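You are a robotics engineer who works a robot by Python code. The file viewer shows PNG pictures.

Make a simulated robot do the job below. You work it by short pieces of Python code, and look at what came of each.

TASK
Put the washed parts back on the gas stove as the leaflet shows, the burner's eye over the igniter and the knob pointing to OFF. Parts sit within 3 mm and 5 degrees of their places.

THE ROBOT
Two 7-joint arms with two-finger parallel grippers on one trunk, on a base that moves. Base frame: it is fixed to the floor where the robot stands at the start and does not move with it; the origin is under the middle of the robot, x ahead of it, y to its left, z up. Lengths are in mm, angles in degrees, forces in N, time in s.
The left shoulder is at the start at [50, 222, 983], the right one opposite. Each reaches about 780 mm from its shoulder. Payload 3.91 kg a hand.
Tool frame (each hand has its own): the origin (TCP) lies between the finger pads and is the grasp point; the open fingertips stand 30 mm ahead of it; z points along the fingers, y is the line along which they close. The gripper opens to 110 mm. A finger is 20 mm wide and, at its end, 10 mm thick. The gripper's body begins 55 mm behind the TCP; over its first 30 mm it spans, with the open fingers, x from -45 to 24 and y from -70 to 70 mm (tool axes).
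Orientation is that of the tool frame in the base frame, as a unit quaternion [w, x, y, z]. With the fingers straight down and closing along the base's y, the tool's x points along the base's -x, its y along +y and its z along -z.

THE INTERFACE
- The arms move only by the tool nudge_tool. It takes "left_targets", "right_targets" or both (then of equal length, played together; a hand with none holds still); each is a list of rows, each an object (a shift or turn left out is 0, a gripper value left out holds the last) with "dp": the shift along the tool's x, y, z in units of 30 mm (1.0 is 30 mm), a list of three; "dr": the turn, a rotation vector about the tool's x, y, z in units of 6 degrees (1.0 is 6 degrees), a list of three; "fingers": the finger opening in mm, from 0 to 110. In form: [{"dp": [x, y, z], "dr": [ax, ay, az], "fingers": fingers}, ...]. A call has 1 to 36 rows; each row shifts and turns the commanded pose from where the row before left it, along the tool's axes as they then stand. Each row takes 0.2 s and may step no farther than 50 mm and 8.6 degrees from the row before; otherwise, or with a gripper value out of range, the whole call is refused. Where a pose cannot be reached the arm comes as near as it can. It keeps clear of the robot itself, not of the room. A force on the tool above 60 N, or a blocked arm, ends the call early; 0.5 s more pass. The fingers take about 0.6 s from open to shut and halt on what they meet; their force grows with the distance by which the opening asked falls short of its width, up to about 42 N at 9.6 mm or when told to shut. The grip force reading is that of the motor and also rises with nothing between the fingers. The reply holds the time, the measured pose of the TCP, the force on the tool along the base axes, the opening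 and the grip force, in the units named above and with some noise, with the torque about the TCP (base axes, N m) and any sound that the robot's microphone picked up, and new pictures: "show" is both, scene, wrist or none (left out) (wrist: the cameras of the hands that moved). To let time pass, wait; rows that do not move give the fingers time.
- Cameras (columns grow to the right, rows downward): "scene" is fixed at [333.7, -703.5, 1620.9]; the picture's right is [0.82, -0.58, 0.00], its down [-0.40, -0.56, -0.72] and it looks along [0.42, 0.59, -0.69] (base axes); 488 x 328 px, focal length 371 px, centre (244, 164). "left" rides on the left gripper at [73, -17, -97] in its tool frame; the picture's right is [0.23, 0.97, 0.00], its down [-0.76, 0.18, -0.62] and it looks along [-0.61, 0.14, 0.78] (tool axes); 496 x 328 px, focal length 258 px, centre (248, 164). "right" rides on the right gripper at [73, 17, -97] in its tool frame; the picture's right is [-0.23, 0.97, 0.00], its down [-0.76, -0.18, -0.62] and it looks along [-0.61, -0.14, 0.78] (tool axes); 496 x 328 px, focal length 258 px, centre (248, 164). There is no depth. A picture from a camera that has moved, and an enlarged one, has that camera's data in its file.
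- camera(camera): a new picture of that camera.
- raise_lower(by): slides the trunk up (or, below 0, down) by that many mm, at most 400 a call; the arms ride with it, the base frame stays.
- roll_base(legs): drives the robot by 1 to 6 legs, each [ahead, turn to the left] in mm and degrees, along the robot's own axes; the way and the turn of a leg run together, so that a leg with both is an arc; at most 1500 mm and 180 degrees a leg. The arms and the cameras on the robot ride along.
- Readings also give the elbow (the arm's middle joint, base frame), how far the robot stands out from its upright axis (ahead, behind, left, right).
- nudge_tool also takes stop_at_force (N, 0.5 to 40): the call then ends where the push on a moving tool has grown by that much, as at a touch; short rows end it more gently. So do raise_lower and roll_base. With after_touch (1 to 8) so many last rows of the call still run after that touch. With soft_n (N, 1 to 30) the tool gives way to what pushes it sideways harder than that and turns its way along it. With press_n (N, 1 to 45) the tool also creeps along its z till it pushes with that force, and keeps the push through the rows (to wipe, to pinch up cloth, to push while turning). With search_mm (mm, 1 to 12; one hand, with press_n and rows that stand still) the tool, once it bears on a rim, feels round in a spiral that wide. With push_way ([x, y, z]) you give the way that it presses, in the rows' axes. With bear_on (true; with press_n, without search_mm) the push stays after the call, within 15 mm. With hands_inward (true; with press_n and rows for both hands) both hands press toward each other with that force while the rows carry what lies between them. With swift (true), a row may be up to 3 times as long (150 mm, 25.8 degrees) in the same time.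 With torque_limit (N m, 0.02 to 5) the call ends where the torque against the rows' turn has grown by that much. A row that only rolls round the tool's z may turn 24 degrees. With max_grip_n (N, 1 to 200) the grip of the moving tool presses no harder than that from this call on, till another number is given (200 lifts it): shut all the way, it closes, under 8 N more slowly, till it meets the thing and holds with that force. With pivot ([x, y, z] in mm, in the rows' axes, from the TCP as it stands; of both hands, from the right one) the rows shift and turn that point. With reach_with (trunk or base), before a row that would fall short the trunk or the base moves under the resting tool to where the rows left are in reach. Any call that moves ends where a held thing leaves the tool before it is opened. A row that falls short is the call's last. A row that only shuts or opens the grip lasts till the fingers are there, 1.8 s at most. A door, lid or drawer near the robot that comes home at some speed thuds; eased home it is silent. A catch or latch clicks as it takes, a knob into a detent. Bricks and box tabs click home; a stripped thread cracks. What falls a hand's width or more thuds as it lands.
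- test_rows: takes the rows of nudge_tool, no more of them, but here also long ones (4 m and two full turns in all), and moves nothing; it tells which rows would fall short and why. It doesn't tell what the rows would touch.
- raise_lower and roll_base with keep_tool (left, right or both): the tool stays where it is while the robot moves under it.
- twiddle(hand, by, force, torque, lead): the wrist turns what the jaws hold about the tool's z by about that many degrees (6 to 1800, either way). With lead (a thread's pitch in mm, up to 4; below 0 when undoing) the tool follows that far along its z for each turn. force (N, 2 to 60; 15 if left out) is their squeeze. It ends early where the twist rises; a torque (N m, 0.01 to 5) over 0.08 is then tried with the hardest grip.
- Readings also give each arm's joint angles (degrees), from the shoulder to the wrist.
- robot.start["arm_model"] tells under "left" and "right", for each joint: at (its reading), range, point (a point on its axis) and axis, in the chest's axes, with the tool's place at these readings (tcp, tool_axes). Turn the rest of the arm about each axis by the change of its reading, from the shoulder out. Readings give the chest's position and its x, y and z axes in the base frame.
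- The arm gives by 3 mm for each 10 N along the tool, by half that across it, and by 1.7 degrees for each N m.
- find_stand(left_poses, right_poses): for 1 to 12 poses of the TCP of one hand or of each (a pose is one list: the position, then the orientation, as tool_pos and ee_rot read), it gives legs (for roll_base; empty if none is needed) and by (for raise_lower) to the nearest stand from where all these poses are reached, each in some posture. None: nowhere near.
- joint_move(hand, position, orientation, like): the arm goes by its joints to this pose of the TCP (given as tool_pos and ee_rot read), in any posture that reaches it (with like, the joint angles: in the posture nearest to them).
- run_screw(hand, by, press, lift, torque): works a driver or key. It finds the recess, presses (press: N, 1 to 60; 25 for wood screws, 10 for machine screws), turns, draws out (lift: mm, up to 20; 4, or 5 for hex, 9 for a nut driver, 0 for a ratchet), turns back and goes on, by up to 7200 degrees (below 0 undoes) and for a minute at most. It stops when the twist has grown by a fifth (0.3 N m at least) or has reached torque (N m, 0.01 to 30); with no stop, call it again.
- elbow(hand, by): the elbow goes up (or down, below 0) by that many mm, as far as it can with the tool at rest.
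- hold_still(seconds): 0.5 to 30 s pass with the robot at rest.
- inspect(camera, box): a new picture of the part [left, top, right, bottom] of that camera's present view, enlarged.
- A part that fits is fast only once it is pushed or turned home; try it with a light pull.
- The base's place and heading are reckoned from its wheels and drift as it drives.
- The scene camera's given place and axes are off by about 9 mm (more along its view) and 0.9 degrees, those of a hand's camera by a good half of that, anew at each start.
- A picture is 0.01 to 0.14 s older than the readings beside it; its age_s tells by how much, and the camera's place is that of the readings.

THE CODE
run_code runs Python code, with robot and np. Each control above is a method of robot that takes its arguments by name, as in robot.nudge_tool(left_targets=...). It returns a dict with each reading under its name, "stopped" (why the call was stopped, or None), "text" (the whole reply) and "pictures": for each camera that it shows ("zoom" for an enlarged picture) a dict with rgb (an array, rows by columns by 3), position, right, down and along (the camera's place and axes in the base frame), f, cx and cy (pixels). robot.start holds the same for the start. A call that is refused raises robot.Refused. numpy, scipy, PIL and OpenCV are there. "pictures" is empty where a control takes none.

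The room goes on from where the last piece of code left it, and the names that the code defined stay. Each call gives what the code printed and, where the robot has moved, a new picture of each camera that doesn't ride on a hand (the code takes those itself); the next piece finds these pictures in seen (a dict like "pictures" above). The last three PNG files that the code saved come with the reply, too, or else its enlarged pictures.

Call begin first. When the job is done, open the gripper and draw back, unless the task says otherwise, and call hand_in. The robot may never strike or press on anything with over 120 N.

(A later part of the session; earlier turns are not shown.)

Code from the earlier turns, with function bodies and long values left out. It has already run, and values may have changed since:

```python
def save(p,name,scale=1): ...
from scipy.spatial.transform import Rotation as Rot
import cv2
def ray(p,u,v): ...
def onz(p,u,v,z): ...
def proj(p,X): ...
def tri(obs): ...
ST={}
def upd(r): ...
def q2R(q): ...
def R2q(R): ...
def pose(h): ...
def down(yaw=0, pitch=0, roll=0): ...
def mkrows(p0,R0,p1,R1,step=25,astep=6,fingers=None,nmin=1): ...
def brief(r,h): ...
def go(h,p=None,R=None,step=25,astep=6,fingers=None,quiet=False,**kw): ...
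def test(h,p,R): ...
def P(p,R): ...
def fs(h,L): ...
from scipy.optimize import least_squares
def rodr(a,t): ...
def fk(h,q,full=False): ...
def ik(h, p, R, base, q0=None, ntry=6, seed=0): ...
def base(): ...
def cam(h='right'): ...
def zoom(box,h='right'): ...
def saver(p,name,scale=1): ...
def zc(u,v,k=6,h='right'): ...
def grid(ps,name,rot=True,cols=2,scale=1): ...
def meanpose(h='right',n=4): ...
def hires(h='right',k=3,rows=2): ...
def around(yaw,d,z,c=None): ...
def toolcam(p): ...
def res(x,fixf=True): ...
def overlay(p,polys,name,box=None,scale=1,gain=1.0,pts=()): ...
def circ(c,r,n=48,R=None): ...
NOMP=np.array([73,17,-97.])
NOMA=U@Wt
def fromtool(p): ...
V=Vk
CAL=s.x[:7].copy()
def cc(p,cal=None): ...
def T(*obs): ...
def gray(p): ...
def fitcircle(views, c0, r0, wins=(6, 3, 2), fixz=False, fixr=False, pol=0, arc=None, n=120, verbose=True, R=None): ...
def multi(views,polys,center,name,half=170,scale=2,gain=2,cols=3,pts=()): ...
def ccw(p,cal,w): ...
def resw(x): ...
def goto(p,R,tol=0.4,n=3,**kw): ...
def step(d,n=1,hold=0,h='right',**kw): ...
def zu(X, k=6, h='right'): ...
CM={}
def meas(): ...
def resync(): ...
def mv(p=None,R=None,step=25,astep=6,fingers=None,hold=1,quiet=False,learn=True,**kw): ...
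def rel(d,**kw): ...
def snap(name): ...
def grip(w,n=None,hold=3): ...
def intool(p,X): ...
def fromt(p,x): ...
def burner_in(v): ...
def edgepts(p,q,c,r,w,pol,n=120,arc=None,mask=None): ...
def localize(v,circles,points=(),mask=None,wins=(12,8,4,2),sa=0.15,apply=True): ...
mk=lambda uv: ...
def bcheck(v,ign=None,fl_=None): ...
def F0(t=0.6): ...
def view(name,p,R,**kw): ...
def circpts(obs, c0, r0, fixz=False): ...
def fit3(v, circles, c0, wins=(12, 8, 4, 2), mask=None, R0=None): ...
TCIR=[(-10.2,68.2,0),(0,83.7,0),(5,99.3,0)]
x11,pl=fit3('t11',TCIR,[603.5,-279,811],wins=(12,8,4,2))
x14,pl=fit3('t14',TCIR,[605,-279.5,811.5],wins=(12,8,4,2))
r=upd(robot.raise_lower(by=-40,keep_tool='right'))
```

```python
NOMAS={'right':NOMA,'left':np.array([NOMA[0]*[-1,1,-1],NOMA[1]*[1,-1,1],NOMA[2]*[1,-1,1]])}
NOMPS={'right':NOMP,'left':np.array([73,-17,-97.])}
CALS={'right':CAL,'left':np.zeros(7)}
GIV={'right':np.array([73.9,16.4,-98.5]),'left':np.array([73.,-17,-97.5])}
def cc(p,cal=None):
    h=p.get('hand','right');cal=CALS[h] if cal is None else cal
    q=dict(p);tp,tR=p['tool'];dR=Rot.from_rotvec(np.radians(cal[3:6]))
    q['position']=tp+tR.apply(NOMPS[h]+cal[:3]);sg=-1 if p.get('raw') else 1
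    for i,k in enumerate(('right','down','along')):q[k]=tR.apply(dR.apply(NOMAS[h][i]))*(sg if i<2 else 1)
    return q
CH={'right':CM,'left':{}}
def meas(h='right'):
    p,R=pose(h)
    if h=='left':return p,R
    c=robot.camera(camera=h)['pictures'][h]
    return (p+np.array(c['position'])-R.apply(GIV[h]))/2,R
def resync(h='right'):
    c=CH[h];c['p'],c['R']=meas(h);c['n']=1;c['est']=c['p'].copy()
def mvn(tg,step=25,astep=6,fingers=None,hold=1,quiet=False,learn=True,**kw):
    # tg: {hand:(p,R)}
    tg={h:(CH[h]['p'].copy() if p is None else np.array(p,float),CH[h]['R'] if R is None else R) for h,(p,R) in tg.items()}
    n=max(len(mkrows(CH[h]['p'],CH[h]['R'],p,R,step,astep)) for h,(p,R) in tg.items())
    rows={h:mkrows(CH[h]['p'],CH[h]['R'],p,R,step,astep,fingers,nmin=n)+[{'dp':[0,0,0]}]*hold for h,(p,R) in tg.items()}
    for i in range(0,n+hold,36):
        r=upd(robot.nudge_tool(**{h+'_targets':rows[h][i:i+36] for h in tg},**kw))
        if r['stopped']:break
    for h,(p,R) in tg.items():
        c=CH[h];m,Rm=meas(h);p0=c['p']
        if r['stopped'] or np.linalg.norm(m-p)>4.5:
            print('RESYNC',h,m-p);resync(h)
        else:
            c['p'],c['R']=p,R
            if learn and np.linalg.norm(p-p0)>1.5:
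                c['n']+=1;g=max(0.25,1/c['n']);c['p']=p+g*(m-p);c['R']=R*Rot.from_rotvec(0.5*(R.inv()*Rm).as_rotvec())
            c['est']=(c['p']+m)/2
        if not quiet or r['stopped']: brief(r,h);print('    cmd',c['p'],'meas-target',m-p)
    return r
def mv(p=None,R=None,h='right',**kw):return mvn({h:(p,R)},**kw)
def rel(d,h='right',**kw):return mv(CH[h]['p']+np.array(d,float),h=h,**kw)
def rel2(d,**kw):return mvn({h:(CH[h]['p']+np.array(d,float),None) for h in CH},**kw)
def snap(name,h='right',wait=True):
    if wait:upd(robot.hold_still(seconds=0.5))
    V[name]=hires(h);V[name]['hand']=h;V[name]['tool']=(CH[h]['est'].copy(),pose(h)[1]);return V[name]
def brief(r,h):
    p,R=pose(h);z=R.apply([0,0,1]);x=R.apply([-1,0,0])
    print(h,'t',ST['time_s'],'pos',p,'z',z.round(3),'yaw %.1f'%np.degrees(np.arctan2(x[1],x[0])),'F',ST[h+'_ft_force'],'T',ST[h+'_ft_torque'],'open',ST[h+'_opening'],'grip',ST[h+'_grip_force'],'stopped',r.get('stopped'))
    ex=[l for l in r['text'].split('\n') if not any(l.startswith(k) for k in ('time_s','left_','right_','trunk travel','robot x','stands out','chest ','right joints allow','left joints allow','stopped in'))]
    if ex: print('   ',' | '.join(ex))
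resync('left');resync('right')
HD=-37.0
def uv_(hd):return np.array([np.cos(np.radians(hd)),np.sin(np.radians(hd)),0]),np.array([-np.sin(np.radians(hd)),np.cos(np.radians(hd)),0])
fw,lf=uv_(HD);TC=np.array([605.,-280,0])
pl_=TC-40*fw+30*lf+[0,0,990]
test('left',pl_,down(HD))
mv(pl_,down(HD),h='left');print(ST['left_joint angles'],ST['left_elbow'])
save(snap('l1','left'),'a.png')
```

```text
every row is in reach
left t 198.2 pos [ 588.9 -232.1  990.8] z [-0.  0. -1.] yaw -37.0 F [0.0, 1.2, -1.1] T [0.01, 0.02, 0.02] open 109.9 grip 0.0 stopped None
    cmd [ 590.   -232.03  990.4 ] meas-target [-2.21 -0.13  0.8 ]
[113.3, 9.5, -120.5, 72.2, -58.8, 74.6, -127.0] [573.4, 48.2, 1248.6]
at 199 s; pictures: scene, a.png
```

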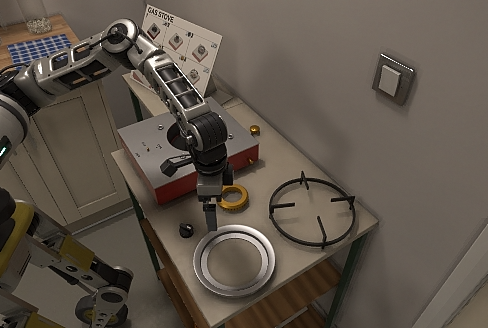

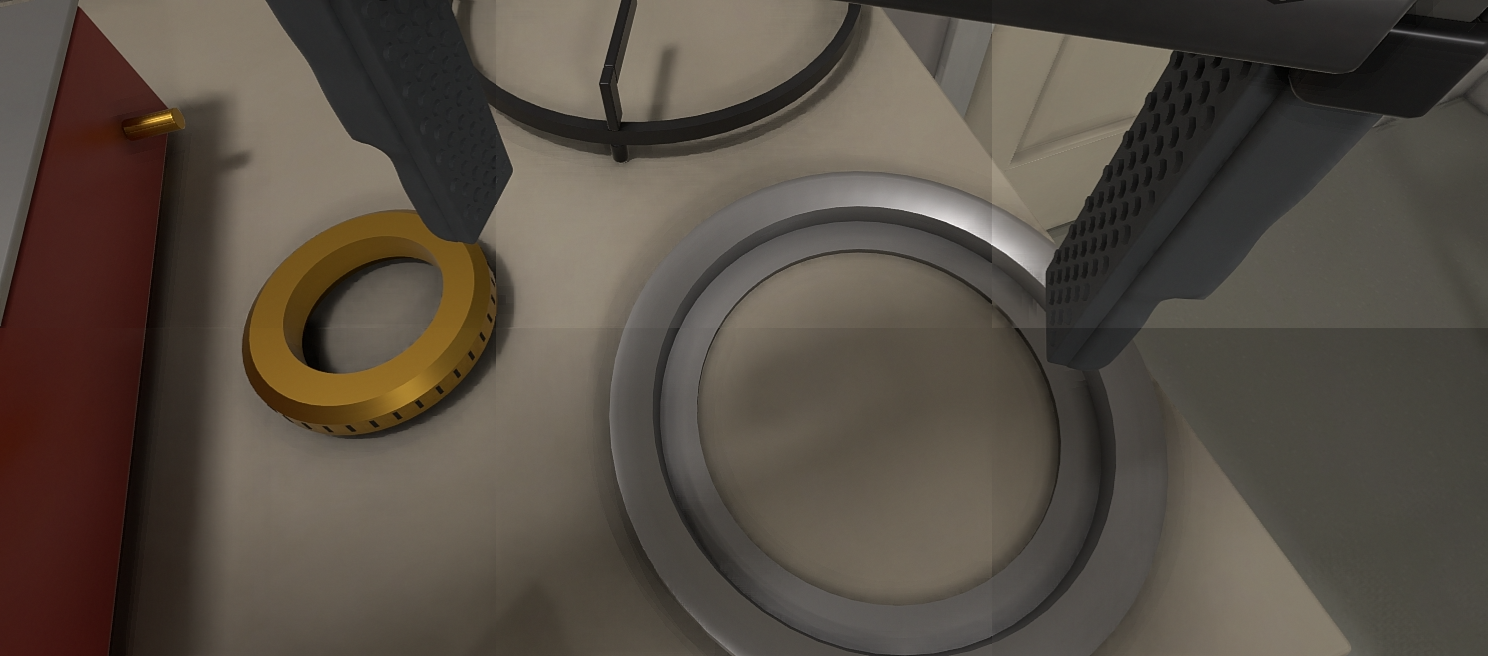

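```python
mv(TC+[0,0,985]-30*uv_(HD-70)[0],down(HD-70),h='left',quiet=True);snap('l2','left');print(ST['left_joint angles'])
mv(TC+[0,0,930]+110*lf-20*fw,down(HD),h='left',quiet=True);snap('l3','left')
mv(TC+[0,0,980]+190*lf-20*fw,down(HD),h='left',quiet=True)
pr_=TC+[0,0,960]-70*lf-25*fw
test('right',pr_,down(HD))
mv(pr_,down(HD));snap('t15');print(ST['right_joint angles'],ST['right_elbow'])
x15,pl=fit3('t15',TCIR,[605,-280,811.5],wins=(30,20,12,8,4,2));overlay(V['t15'],pl,'c.png',gain=1.4)
save(V['l2'],'a.png');save(V['l3'],'b.png')
```

```text
RESYNC left [-8.07  4.91  3.4 ]
[91.9, 11.5, -85.8, 64.6, -90.2, 95.3, -172.7]
every row is in reach
right t 209.0 pos [ 540.3 -319.6  959.8] z [-0.01 -0.   -1.  ] yaw -37.2 F [0.8, -0.8, -0.6] T [0.03, -0.01, -0.06] open 59.8 grip 0.1 stopped None
    cmd [ 541.64 -320.25  959.8 ] meas-target [-2.53  1.22 -0.4 ]
[83.5, 13.5, -77.4, 68.5, -100.1, 98.2, -127.2] [264.3, -376.1, 1114.6]
t15 centre [ 595.73 -278.67  834.63] tilt about x,y [ 1.03 10.03] in tool [-18.95  66.59 124.68] n [78, 72, 60] mad 0.81
at 210 s; pictures: scene, c.png, a.png, b.png
```

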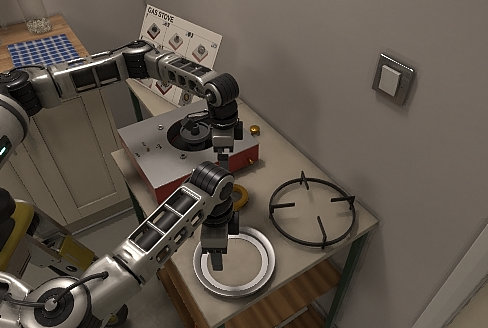

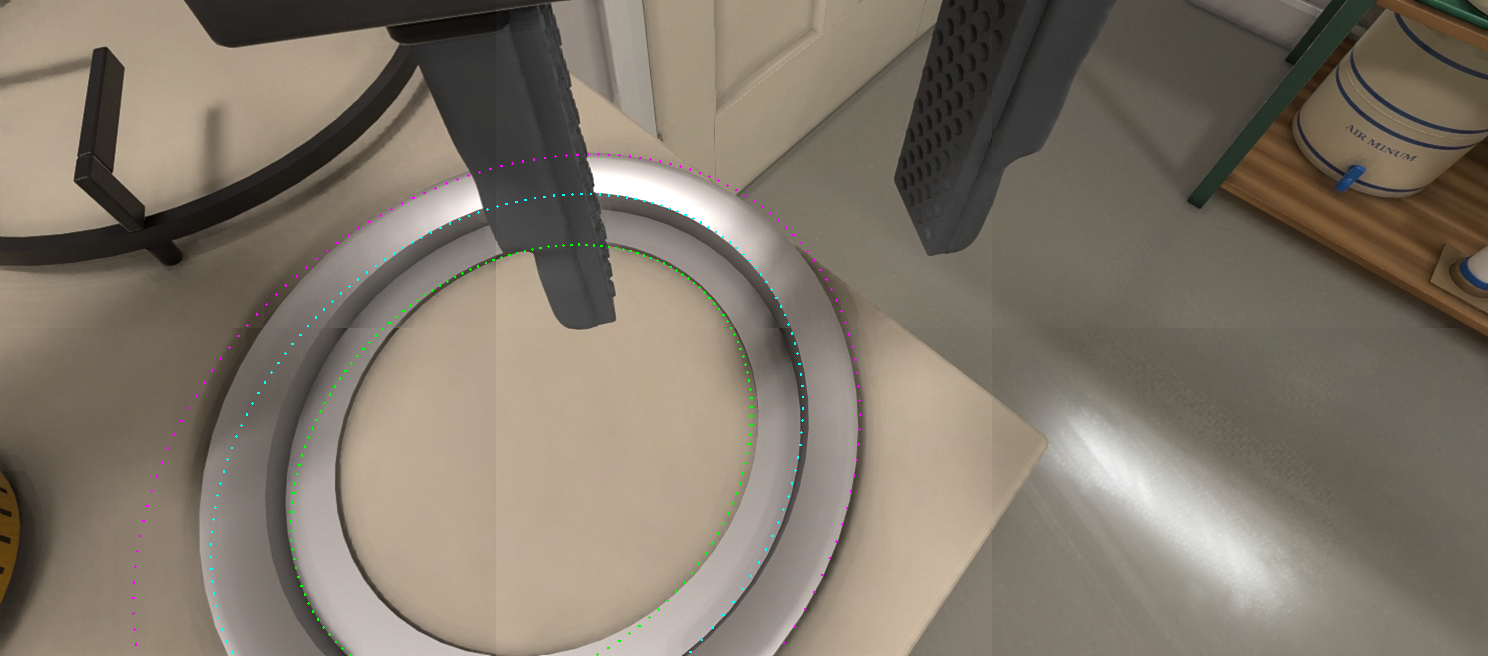

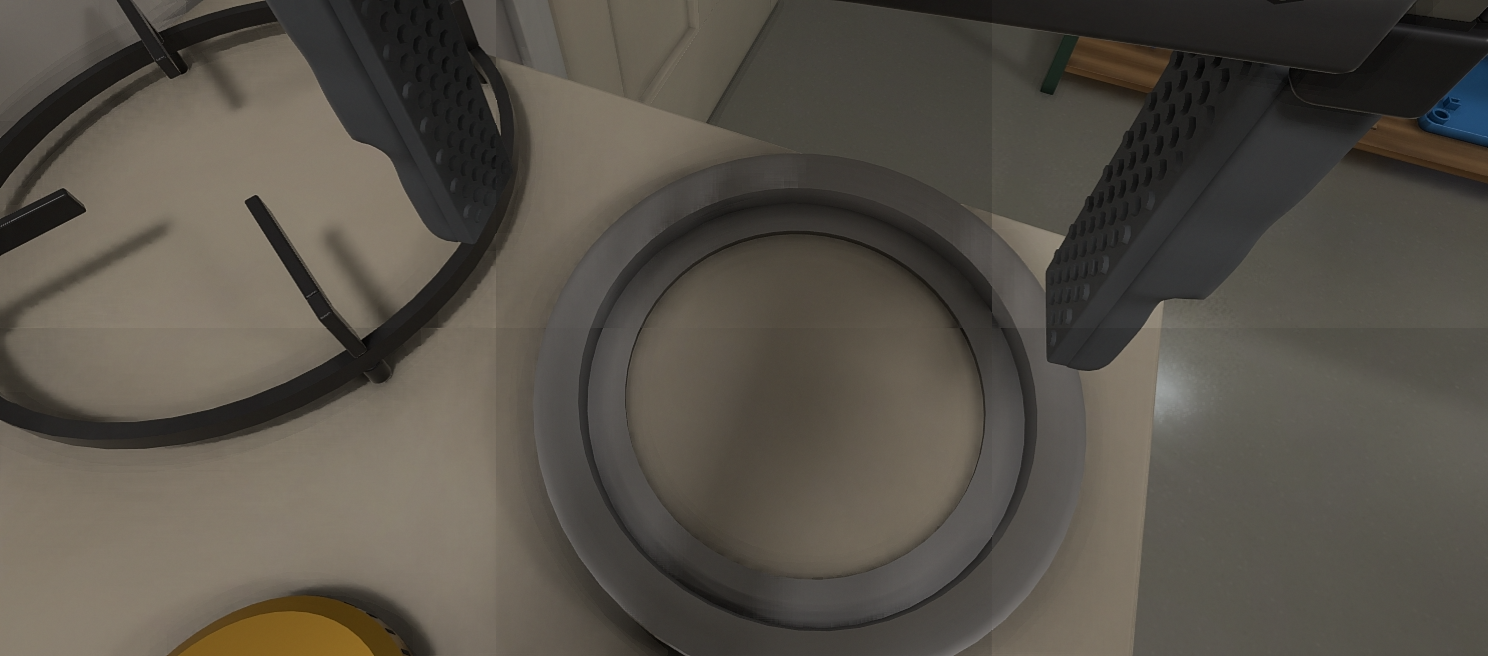

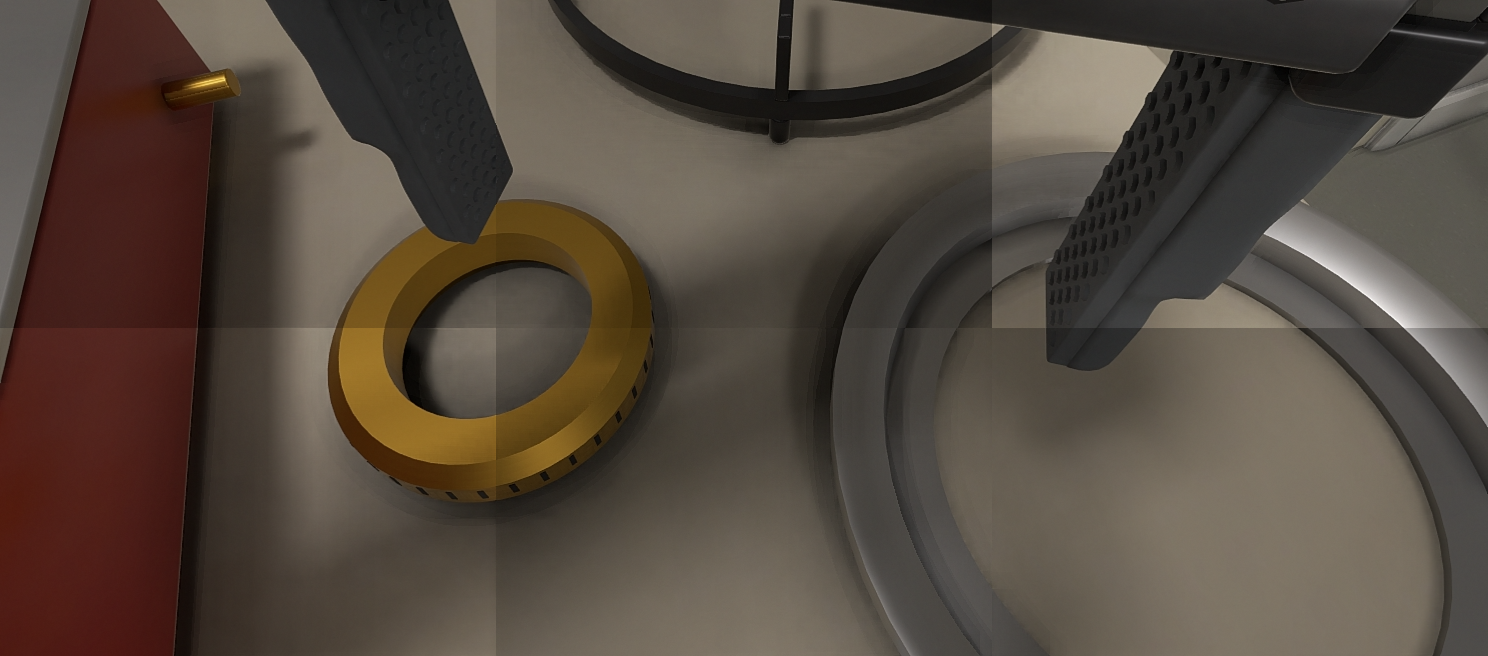

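```python
c=circpts({'t15':[(335,480),(758,410),(610,243),(420,296),(480,652)]},[605,-280,801.3],68.2,fixz=True)
x15,pl=fit3('t15',TCIR,[c[0],c[1],811.5],wins=(8,4,2));overlay(V['t15'],pl,'a.png',gain=1.4)
LP={'l1':[[(858,249),(697,405),(1060,440),(897,605)],[(858,206),(653,400),(1116,450)],[(858,171),(609,410)]],
    'l2':[[(797,231),(625,397),(985,412),(815,578)],[(797,188),(579,405),(1036,420),(820,630)],[(797,154),(533,400),(1086,430)]],
    'l3':[[(933,420),(1444,580),(1300,333)],[(884,410),(1060,217)],[(831,410),(1110,152)]]}
TIP={(10,55):(476,243),(-10,55):(513,171),(10,-55):(1047,361),(-10,-55):(1046,270)}
def fl_(x):
    cal=np.r_[x[:6],0];o=[]
    for v,Ls in LP.items():
        q=cc(V[v],cal)
        for (dz,r,_),L_ in zip(TCIR,Ls):
            for u in L_:o.append((np.linalg.norm(onz(q,*u,x[8]+dz)[:2]-x[6:8])-r)/0.5)
    q=cc(V['l1'],cal)
    for (a,b),u in TIP.items():o+=list((proj(q,fromt(V['l1'],[a,b,30]))-u)/1.5)
    return np.r_[o,x[:3]/5,x[3:6]/0.5,(x[8]-811.5)/1.0]
s=least_squares(fl_,np.r_[np.zeros(6),x15[:3]]);print(s.x,np.sqrt(np.mean(s.fun**2)))
CALS['left']=np.r_[s.x[:6],0]
for v in LP: xx,pl=fit3(v,TCIR,s.x[6:9],wins=(8,4,2))
overlay(V['l3'],pl,'b.png',gain=1.4)
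```

```text
pts [ 600.14 -288.35  801.3    68.64] res 0.88
t15 centre [ 598.93 -288.25  812.96] tilt about x,y [0.34 0.3 ] in tool [-27.35  61.01 146.36] n [169, 141, 102] mad 0.32
[   3.44    3.21   -4.15    0.82    1.03    0.09  596.51 -287.95  812.04] 1.9968853068725116
l1 centre [ 596.66 -288.22  812.83] tilt about x,y [-0.04  0.87] in tool [-40.1  -41.09 177.52] n [200, 177, 115] mad 0.29
l2 centre [ 596.88 -287.49  814.35] tilt about x,y [0.63 0.76] in tool [-40.69 -12.86 173.89] n [191, 198, 145] mad 0.26
l3 centre [ 597.88 -288.19  813.29] tilt about x,y [0.68 0.  ] in tool [ -18.27 -120.2   113.97] n [106, 59, 79] mad 0.75
at 210 s; pictures: a.png, b.png
```

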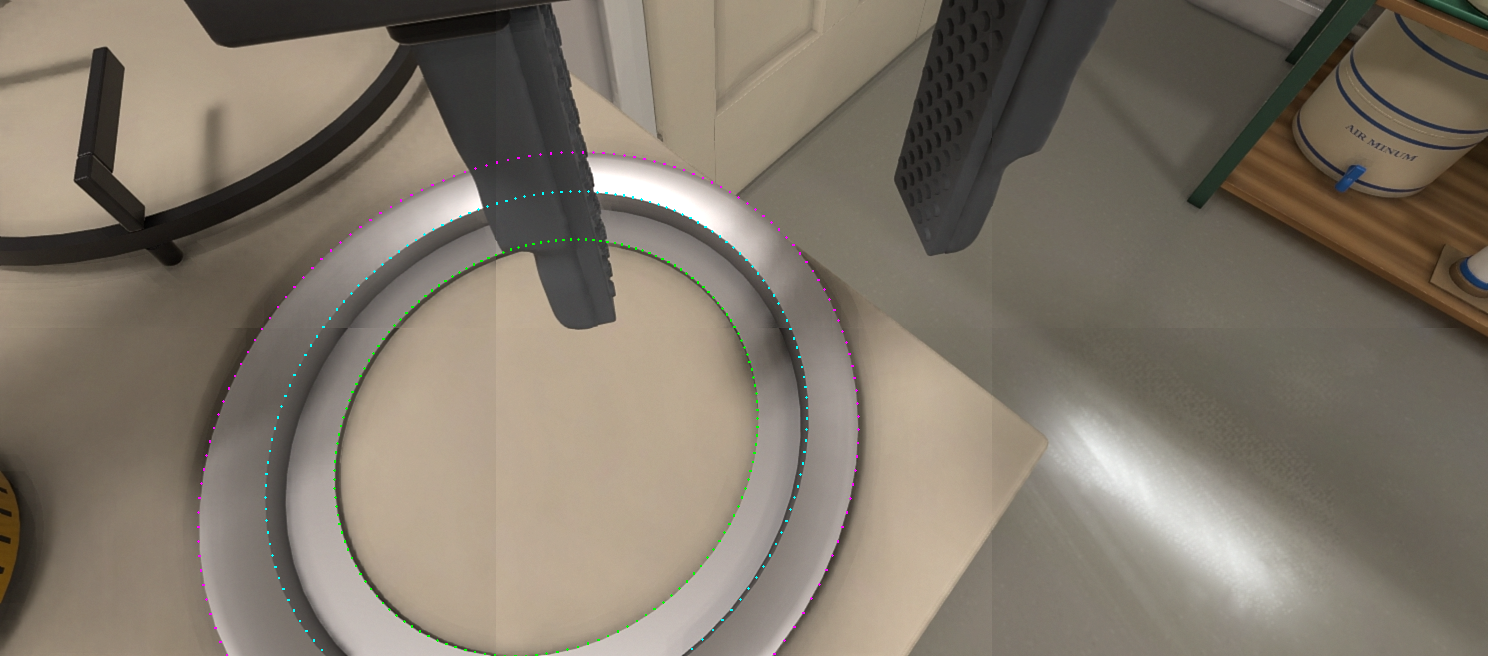

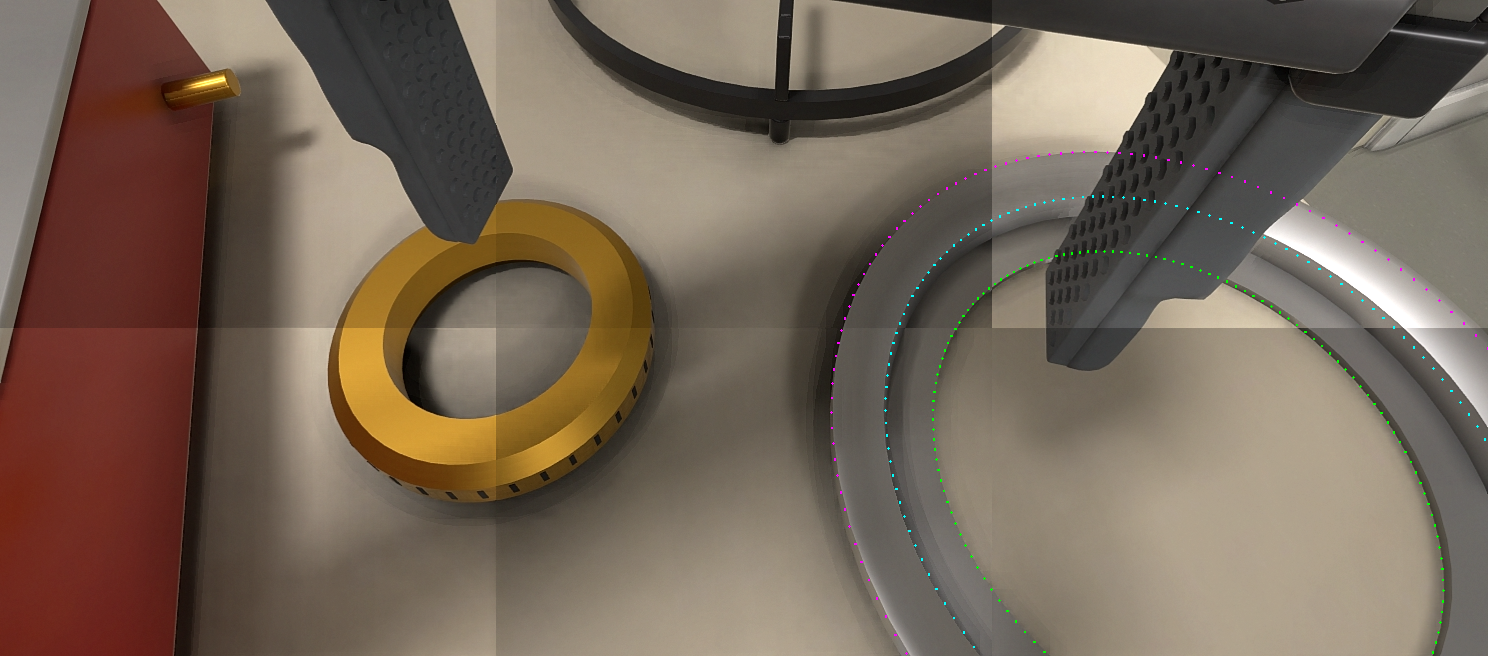

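```python
TC=np.array([598.3,-288.2,0])
def both(c,z,hd,r=91.3):
    f_,l_=uv_(hd);c=np.array([c[0],c[1],z],float)
    return {'left':(c+r*l_,down(hd)),'right':(c-r*l_,down(hd))}
tg=both(TC,920,HD)
n=6
print(robot.test_rows(**{h+'_targets':mkrows(CH[h]['p'],CH[h]['R'],*tg[h],200,20,nmin=n) for h in tg})['text'])
mvn(tg,fingers=32)
mvn(both(TC,846,HD),step=6,stop_at_force=5)
snap('t16');snap('l4','left',False)
xr,pr=fit3('t16',TCIR,[*TC[:2],811.5],wins=(12,8,4,2));xl,pl=fit3('l4',TCIR,[*TC[:2],811.5],wins=(12,8,4,2))
overlay(V['t16'],pr,'a.png',gain=1.4);overlay(V['l4'],pl,'b.png',gain=1.4)
```

```text
every row is in reach
left t 211.3 pos [ 652.1 -214.   919.5] z [-0. -0. -1.] yaw -37.0 F [0.2, 0.7, -0.3] T [0.0, 0.02, 0.01] open 31.8 grip 0.1 stopped None
    cmd [ 652.96 -214.96  919.88] meas-target [-1.15  1.28 -0.5 ]
right t 211.3 pos [ 545.4 -362.5  919. ] z [-0.  0. -1.] yaw -36.7 F [-0.5, -0.2, -0.9] T [0.0, 0.0, 0.03] open 32.0 grip 0.0 stopped None
    cmd [ 543.97 -361.62  919.7 ] meas-target [ 1.85 -1.53 -0.9 ]
left t 214.7 pos [ 655.2 -214.2  847.7] z [-0. -0. -1.] yaw -37.0 F [1.1, 0.2, 0.0] T [0.0, 0.0, 0.03] open 31.8 grip 0.1 stopped None
    cmd [ 653.73 -215.01  846.42] meas-target [1.95 1.08 1.7 ]
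right t 214.7 pos [ 545.3 -362.2  845.6] z [ 0. -0. -1.] yaw -36.9 F [0.0, 0.6, -0.2] T [0.0, 0.01, 0.0] open 32.0 grip 0.0 stopped None
    cmd [ 543.78 -361.23  845.79] meas-target [ 1.7  -0.45 -0.83]
t16 centre [ 599.92 -290.97  810.91] tilt about x,y [ 0.53 -0.14] in tool [-1.84 89.58 34.75] n [95, 72, 58] mad 0.43
l4 centre [ 603.35 -289.16  808.69] tilt about x,y [-1.76 -0.67] in tool [ -4.11 -90.08  38.9 ] n [41, 59, 48] mad 0.52
at 215 s; pictures: scene, a.png, b.png
```

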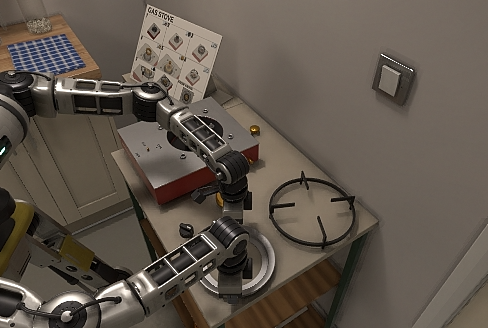

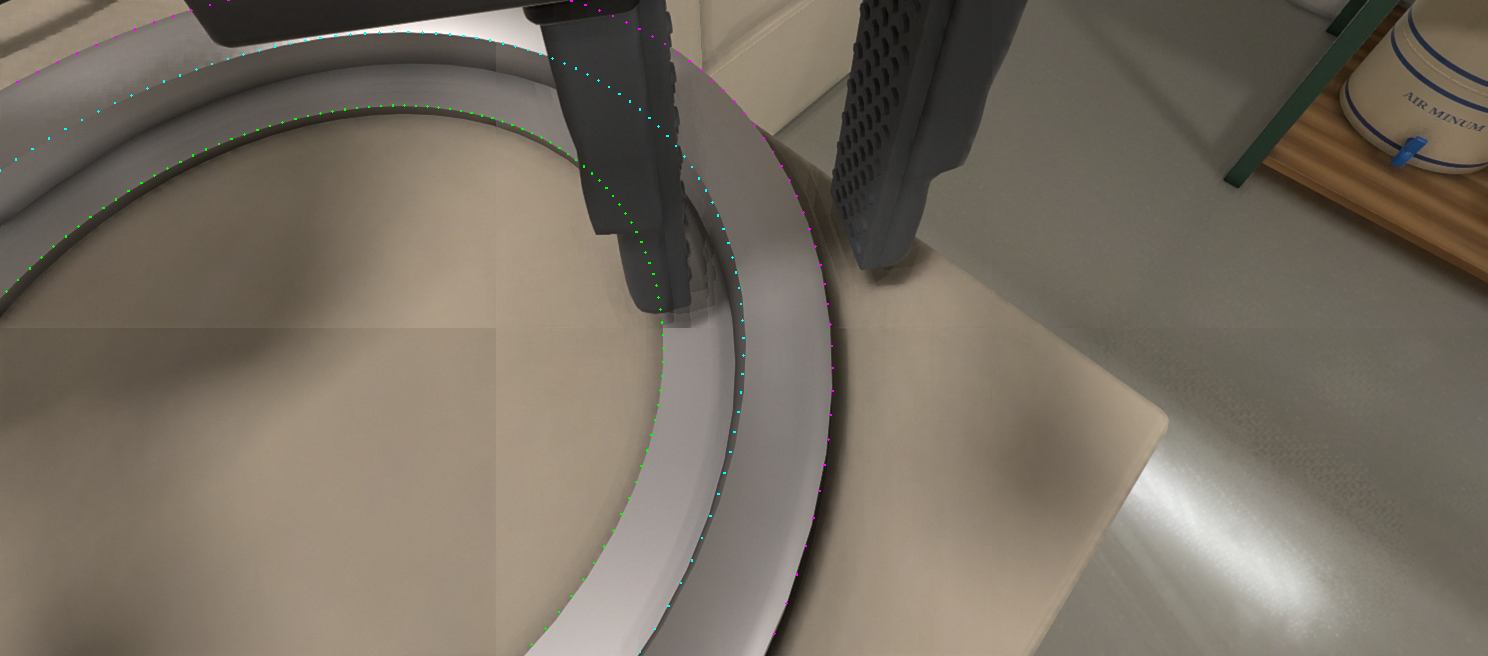

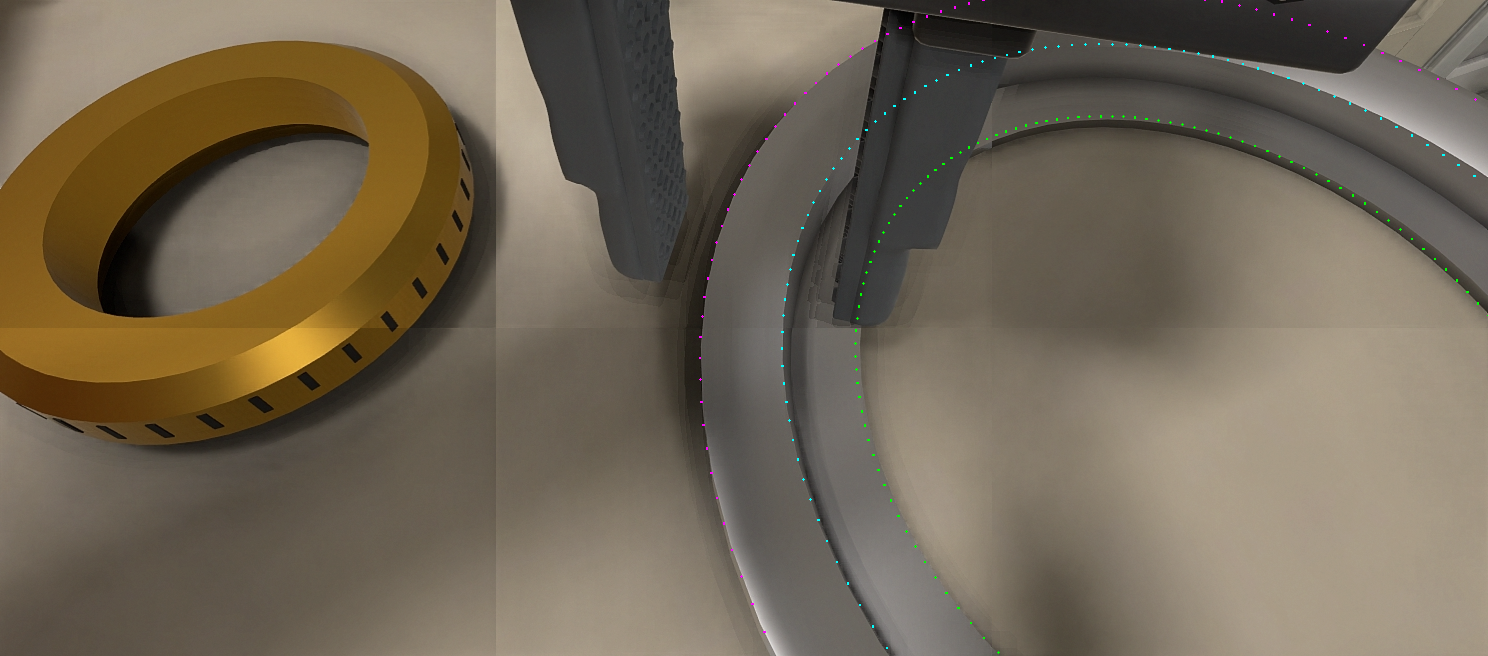

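```python
rel(2*fw,h='left',learn=False,quiet=True)
r=rel([0,0,-19],h='left',step=0.8,stop_at_force=2.5,learn=False)
rel([0,0,3.6],h='left',learn=False)
rel(1.5*fw+[0,0,-8.7],learn=False,step=2)
def grip2(w,n=None,hold=3):
    kw={} if n is None else dict(max_grip_n=n)
    rows=[{'fingers':float(w)}]+[{'dp':[0,0,0]}]*hold
    r=upd(robot.nudge_tool(right_targets=rows,left_targets=rows,**kw));brief(r,'left');brief(r,'right');return r
def F2(t=0.8):
    r=upd(robot.hold_still(seconds=t))
    for h in('left','right'):print(h,'F',r[h+'_ft_force'],'T',r[h+'_ft_torque'],'open',r[h+'_opening'],r[h+'_grip_force'])
grip2(22,hold=1)
snap('t17');snap('l5','left',False)
xr,pr=fit3('t17',TCIR,xr[:3],wins=(12,8,4,2));xl,pl=fit3('l5',TCIR,xr[:3]+[2,1,0],wins=(12,8,4,2))
overlay(V['t17'],pr,'a.png',gain=1.4);overlay(V['l5'],pl,'b.png',gain=1.4)
```

```text
RESYNC left [1.17 0.02 5.08]
left t 220.4 pos [ 656.5 -216.2  832.5] z [-0.   -0.01 -1.  ] yaw -37.1 F [-0.6, 0.3, -0.2] T [0.03, 0.01, -0.03] open 32.1 grip 0.2 stopped stopped in row 21 (left hand): the force on the tool changed by as much as was asked; the commanded pose now lies on the row's line, as far along as the tool got
    cmd [ 656.5 -216.2  832.5] meas-target [1.17 0.02 5.08]
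left t 221.0 pos [ 655.6 -215.   838. ] z [-0.   -0.01 -1.  ] yaw -37.1 F [0.2, 0.0, 0.0] T [-0.01, 0.01, 0.02] open 31.9 grip 0.0 stopped None
    cmd [ 656.5 -216.2  836.1] meas-target [-0.9  1.2  1.9]
right t 222.3 pos [ 545.5 -361.2  837.3] z [ 0. -0. -1.] yaw -36.9 F [0.3, 0.1, -0.8] T [-0.02, 0.03, 0.01] open 32.0 grip 0.1 stopped None
    cmd [ 544.98 -362.13  837.09] meas-target [-0.07  0.61  0.03]
left t 223.1 pos [ 655.7 -215.2  837.9] z [ 0.  0. -1.] yaw -37.1 F [-1.2, 0.2, 0.6] T [0.01, 0.02, 0.05] open 21.8 grip 0.0 stopped None
right t 223.1 pos [ 545.5 -361.1  837.2] z [ 0. -0. -1.] yaw -36.9 F [0.1, 0.5, 0.5] T [0.0, 0.01, 0.0] open 22.1 grip 0.1 stopped None
t17 centre [ 599.46 -290.03  810.56] tilt about x,y [ 0.25 -0.01] in tool [-0.31 90.16 26.5 ] n [107, 43, 45] mad 0.43
l5 centre [ 601.13 -288.67  811.52] tilt about x,y [0.68 0.06] in tool [ -0.17 -91.49  25.24] n [75, 24, 41] mad 0.62
at 224 s; pictures: scene, a.png, b.png
```

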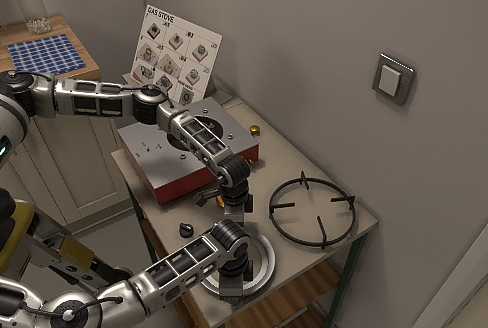

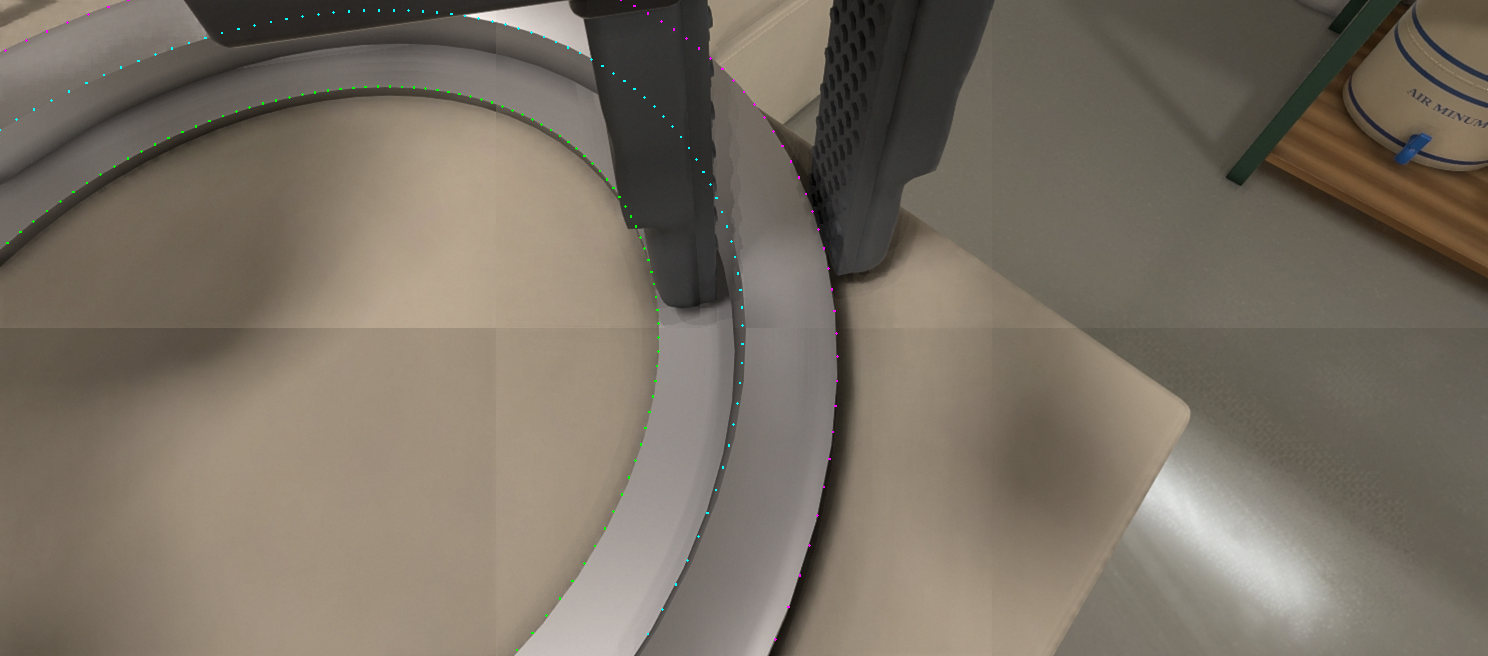

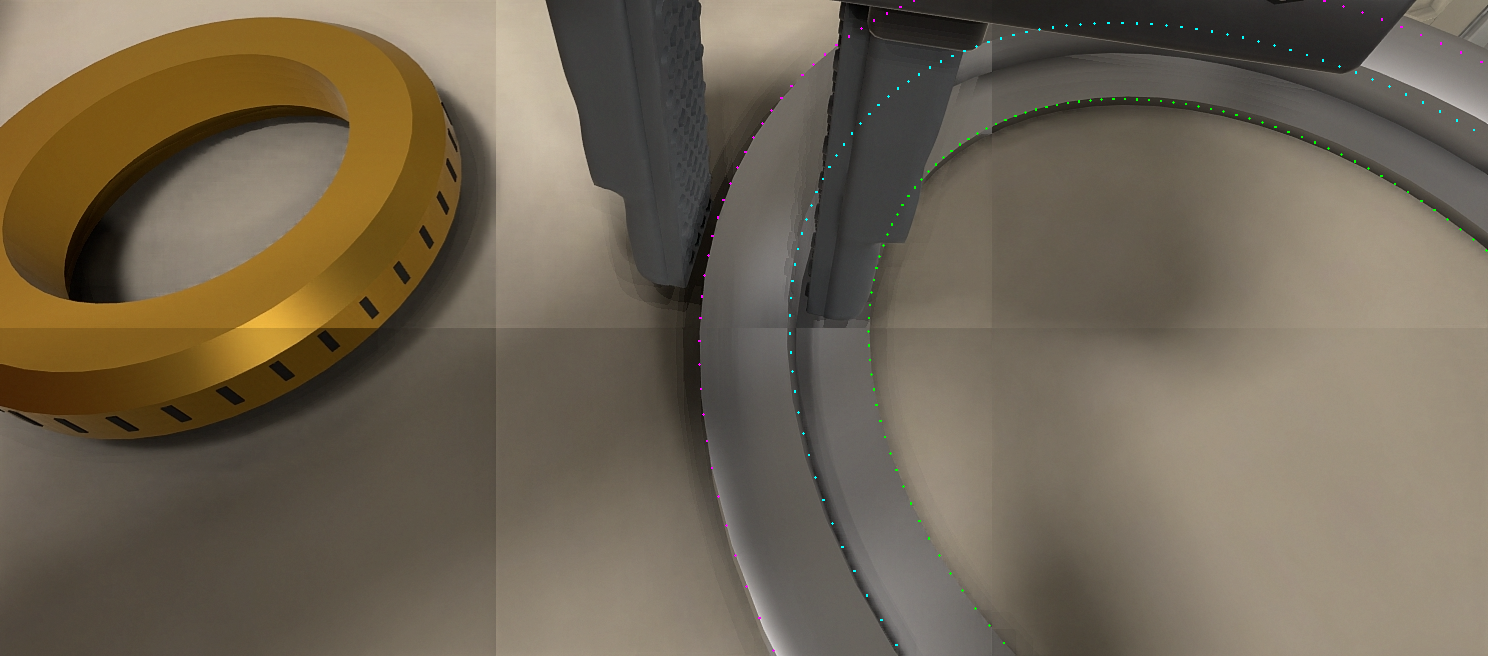

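```python
rel2([0,0,-0.8],learn=False,quiet=True)
grip2(0,20);F2()
snap('t18');xr,pr=fit3('t18',TCIR,xr[:3],wins=(12,8,4,2))
rel2([0,0,15],step=3,learn=False);F2(2)
snap('t19');snap('l6','left',False)
xr,pr=fit3('t19',TCIR,xr[:3]+[0,0,15],wins=(12,8,4,2));xl,pl=fit3('l6',TCIR,xl[:3]+[0,0,15],wins=(12,8,4,2))
overlay(V['t19'],pr,'a.png',gain=1.4);overlay(V['l6'],pl,'b.png',gain=1.4)
```

```text
left t 225.6 pos [ 655.3 -214.6  836.1] z [ 0.   -0.01 -1.  ] yaw -36.8 F [0.8, -0.5, -0.3] T [-0.16, 0.03, 0.06] open 16.2 grip 20.1 stopped None
right t 225.6 pos [ 545.  -361.4  835.2] z [ 0.01  0.   -1.  ] yaw -36.5 F [-1.8, 1.1, -0.3] T [0.22, -0.17, 0.27] open 16.1 grip 20.0 stopped None
left F [-0.1, -1.5, -0.3] T [-0.14, 0.11, 0.09] open 16.2 20.1
right F [-0.6, 1.2, 0.4] T [0.21, -0.13, 0.27] open 16.1 20.8
t18 centre [ 600.09 -290.22  810.61] tilt about x,y [ 0.17 -0.19] in tool [-1.31 90.16 25.94] n [113, 43, 41] mad 0.27
right t 228.6 pos [ 546.2 -360.4  851.8] z [ 0.  0. -1.] yaw -36.5 F [-1.8, 2.5, -0.1] T [0.19, -0.07, 0.31] open 16.1 grip 19.7 stopped None
    cmd [ 544.98 -362.13  851.29] meas-target [0.38 1.9  0.2 ]
left t 228.6 pos [ 656.7 -214.2  850.4] z [ 0.   -0.01 -1.  ] yaw -36.7 F [0.9, -1.5, 0.2] T [-0.12, 0.1, 0.07] open 16.4 grip 20.3 stopped None
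    cmd [ 656.5 -216.2  850.3] meas-target [0.2 2.  0.1]
left F [2.4, -1.1, 0.4] T [-0.22, 0.08, 0.12] open 16.4 20.3
right F [-1.4, 1.5, -1.3] T [0.17, -0.07, 0.27] open 16.1 20.3
t19 centre [ 600.21 -290.12  825.28] tilt about x,y [2.69 0.41] in tool [-1.99 89.79 26.34] n [83, 28, 28] mad 0.82
l6 centre [ 601.85 -287.32  826.77] tilt about x,y [0.34 1.97] in tool [  0.92 -90.35  24.32] n [107, 19, 31] mad 0.38
at 231 s; pictures: scene, a.png, b.png
```

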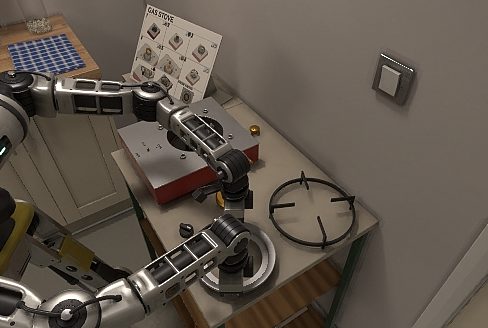

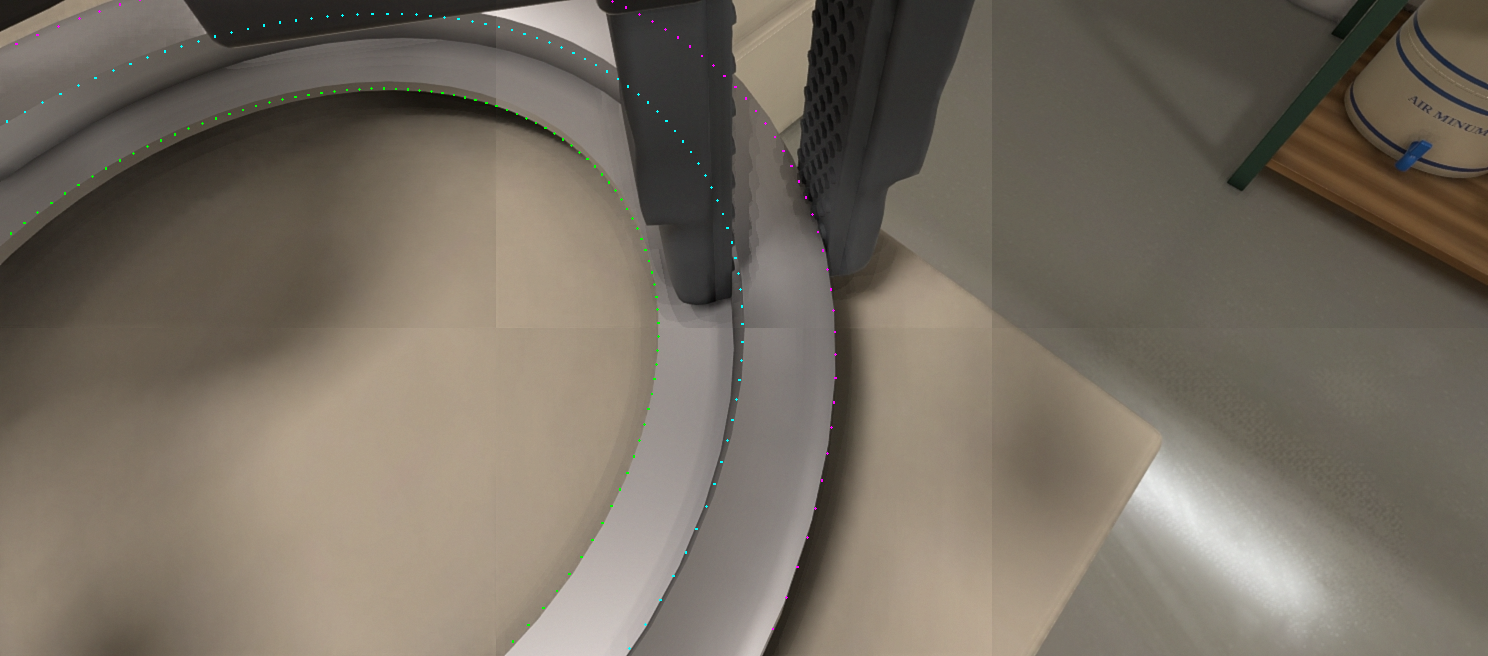

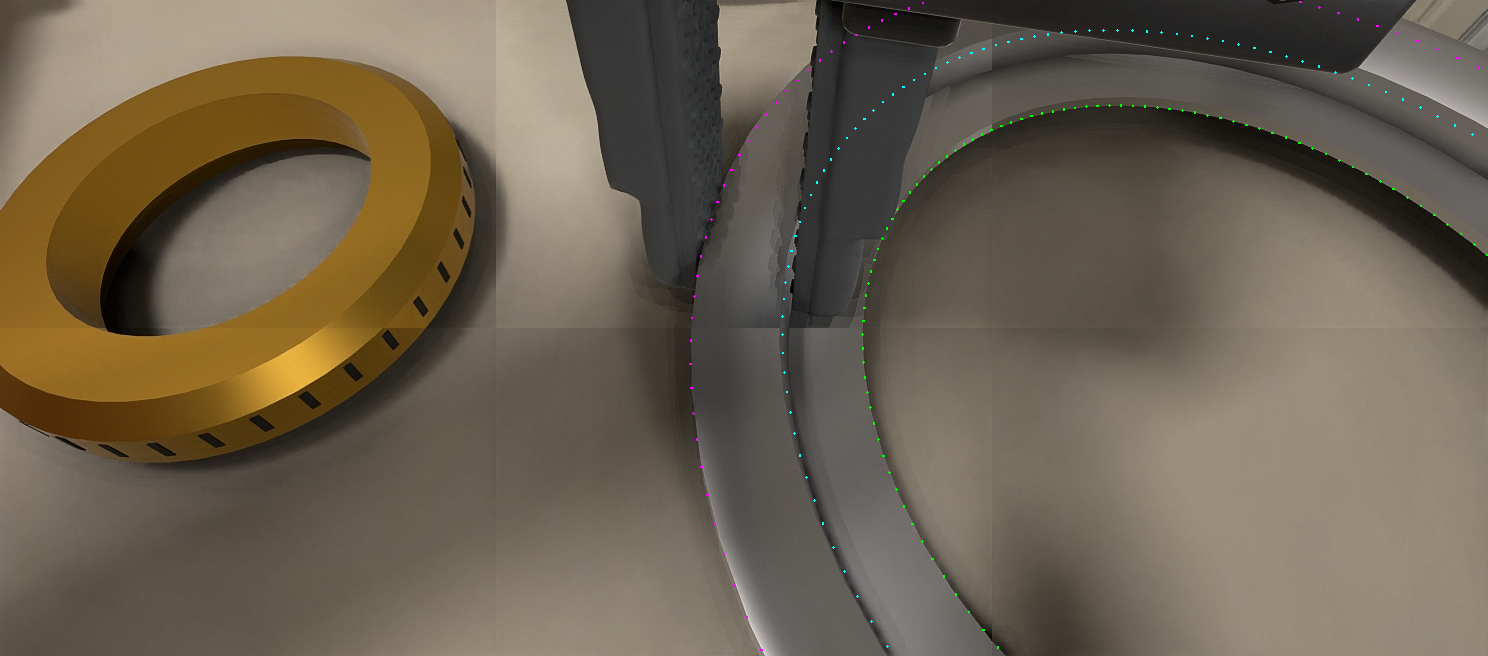

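```python
rel2([0,0,118],step=10,learn=False);F2(1)
snap('t20');snap('l7','left',False)
def shift(a,b,box):
    A=cv2.cvtColor(V[a]['rgb'],cv2.COLOR_RGB2GRAY)[box[1]:box[3],box[0]:box[2]].astype('float32');B=cv2.cvtColor(V[b]['rgb'],cv2.COLOR_RGB2GRAY)[box[1]:box[3],box[0]:box[2]].astype('float32')
    return np.round(cv2.phaseCorrelate(A,B,cv2.createHanningWindow(A.shape[::-1],cv2.CV_32F))[0],1)
save(V['t20'],'a.png');save(V['l7'],'b.png')
```

```text
right t 233.9 pos [ 545.1 -360.7  968.9] z [ 0. -0. -1.] yaw -36.6 F [-1.0, 0.5, -1.1] T [0.14, -0.01, 0.24] open 15.9 grip 19.7 stopped None
    cmd [ 544.98 -362.13  969.29] meas-target [0.28 1.43 0.07]
left t 233.9 pos [ 656.3 -215.4  967.6] z [-0.   -0.01 -1.  ] yaw -36.7 F [0.5, -1.0, -0.3] T [-0.17, 0.17, 0.01] open 16.2 grip 19.9 stopped None
    cmd [ 656.5 -216.2  968.3] meas-target [-0.2  0.8 -0.7]
left F [2.5, -0.4, -0.1] T [-0.18, 0.09, 0.04] open 16.2 20.0
right F [-1.3, -0.2, -0.8] T [0.12, -0.01, 0.2] open 15.9 20.1
at 235 s; pictures: scene, a.png, b.png
```

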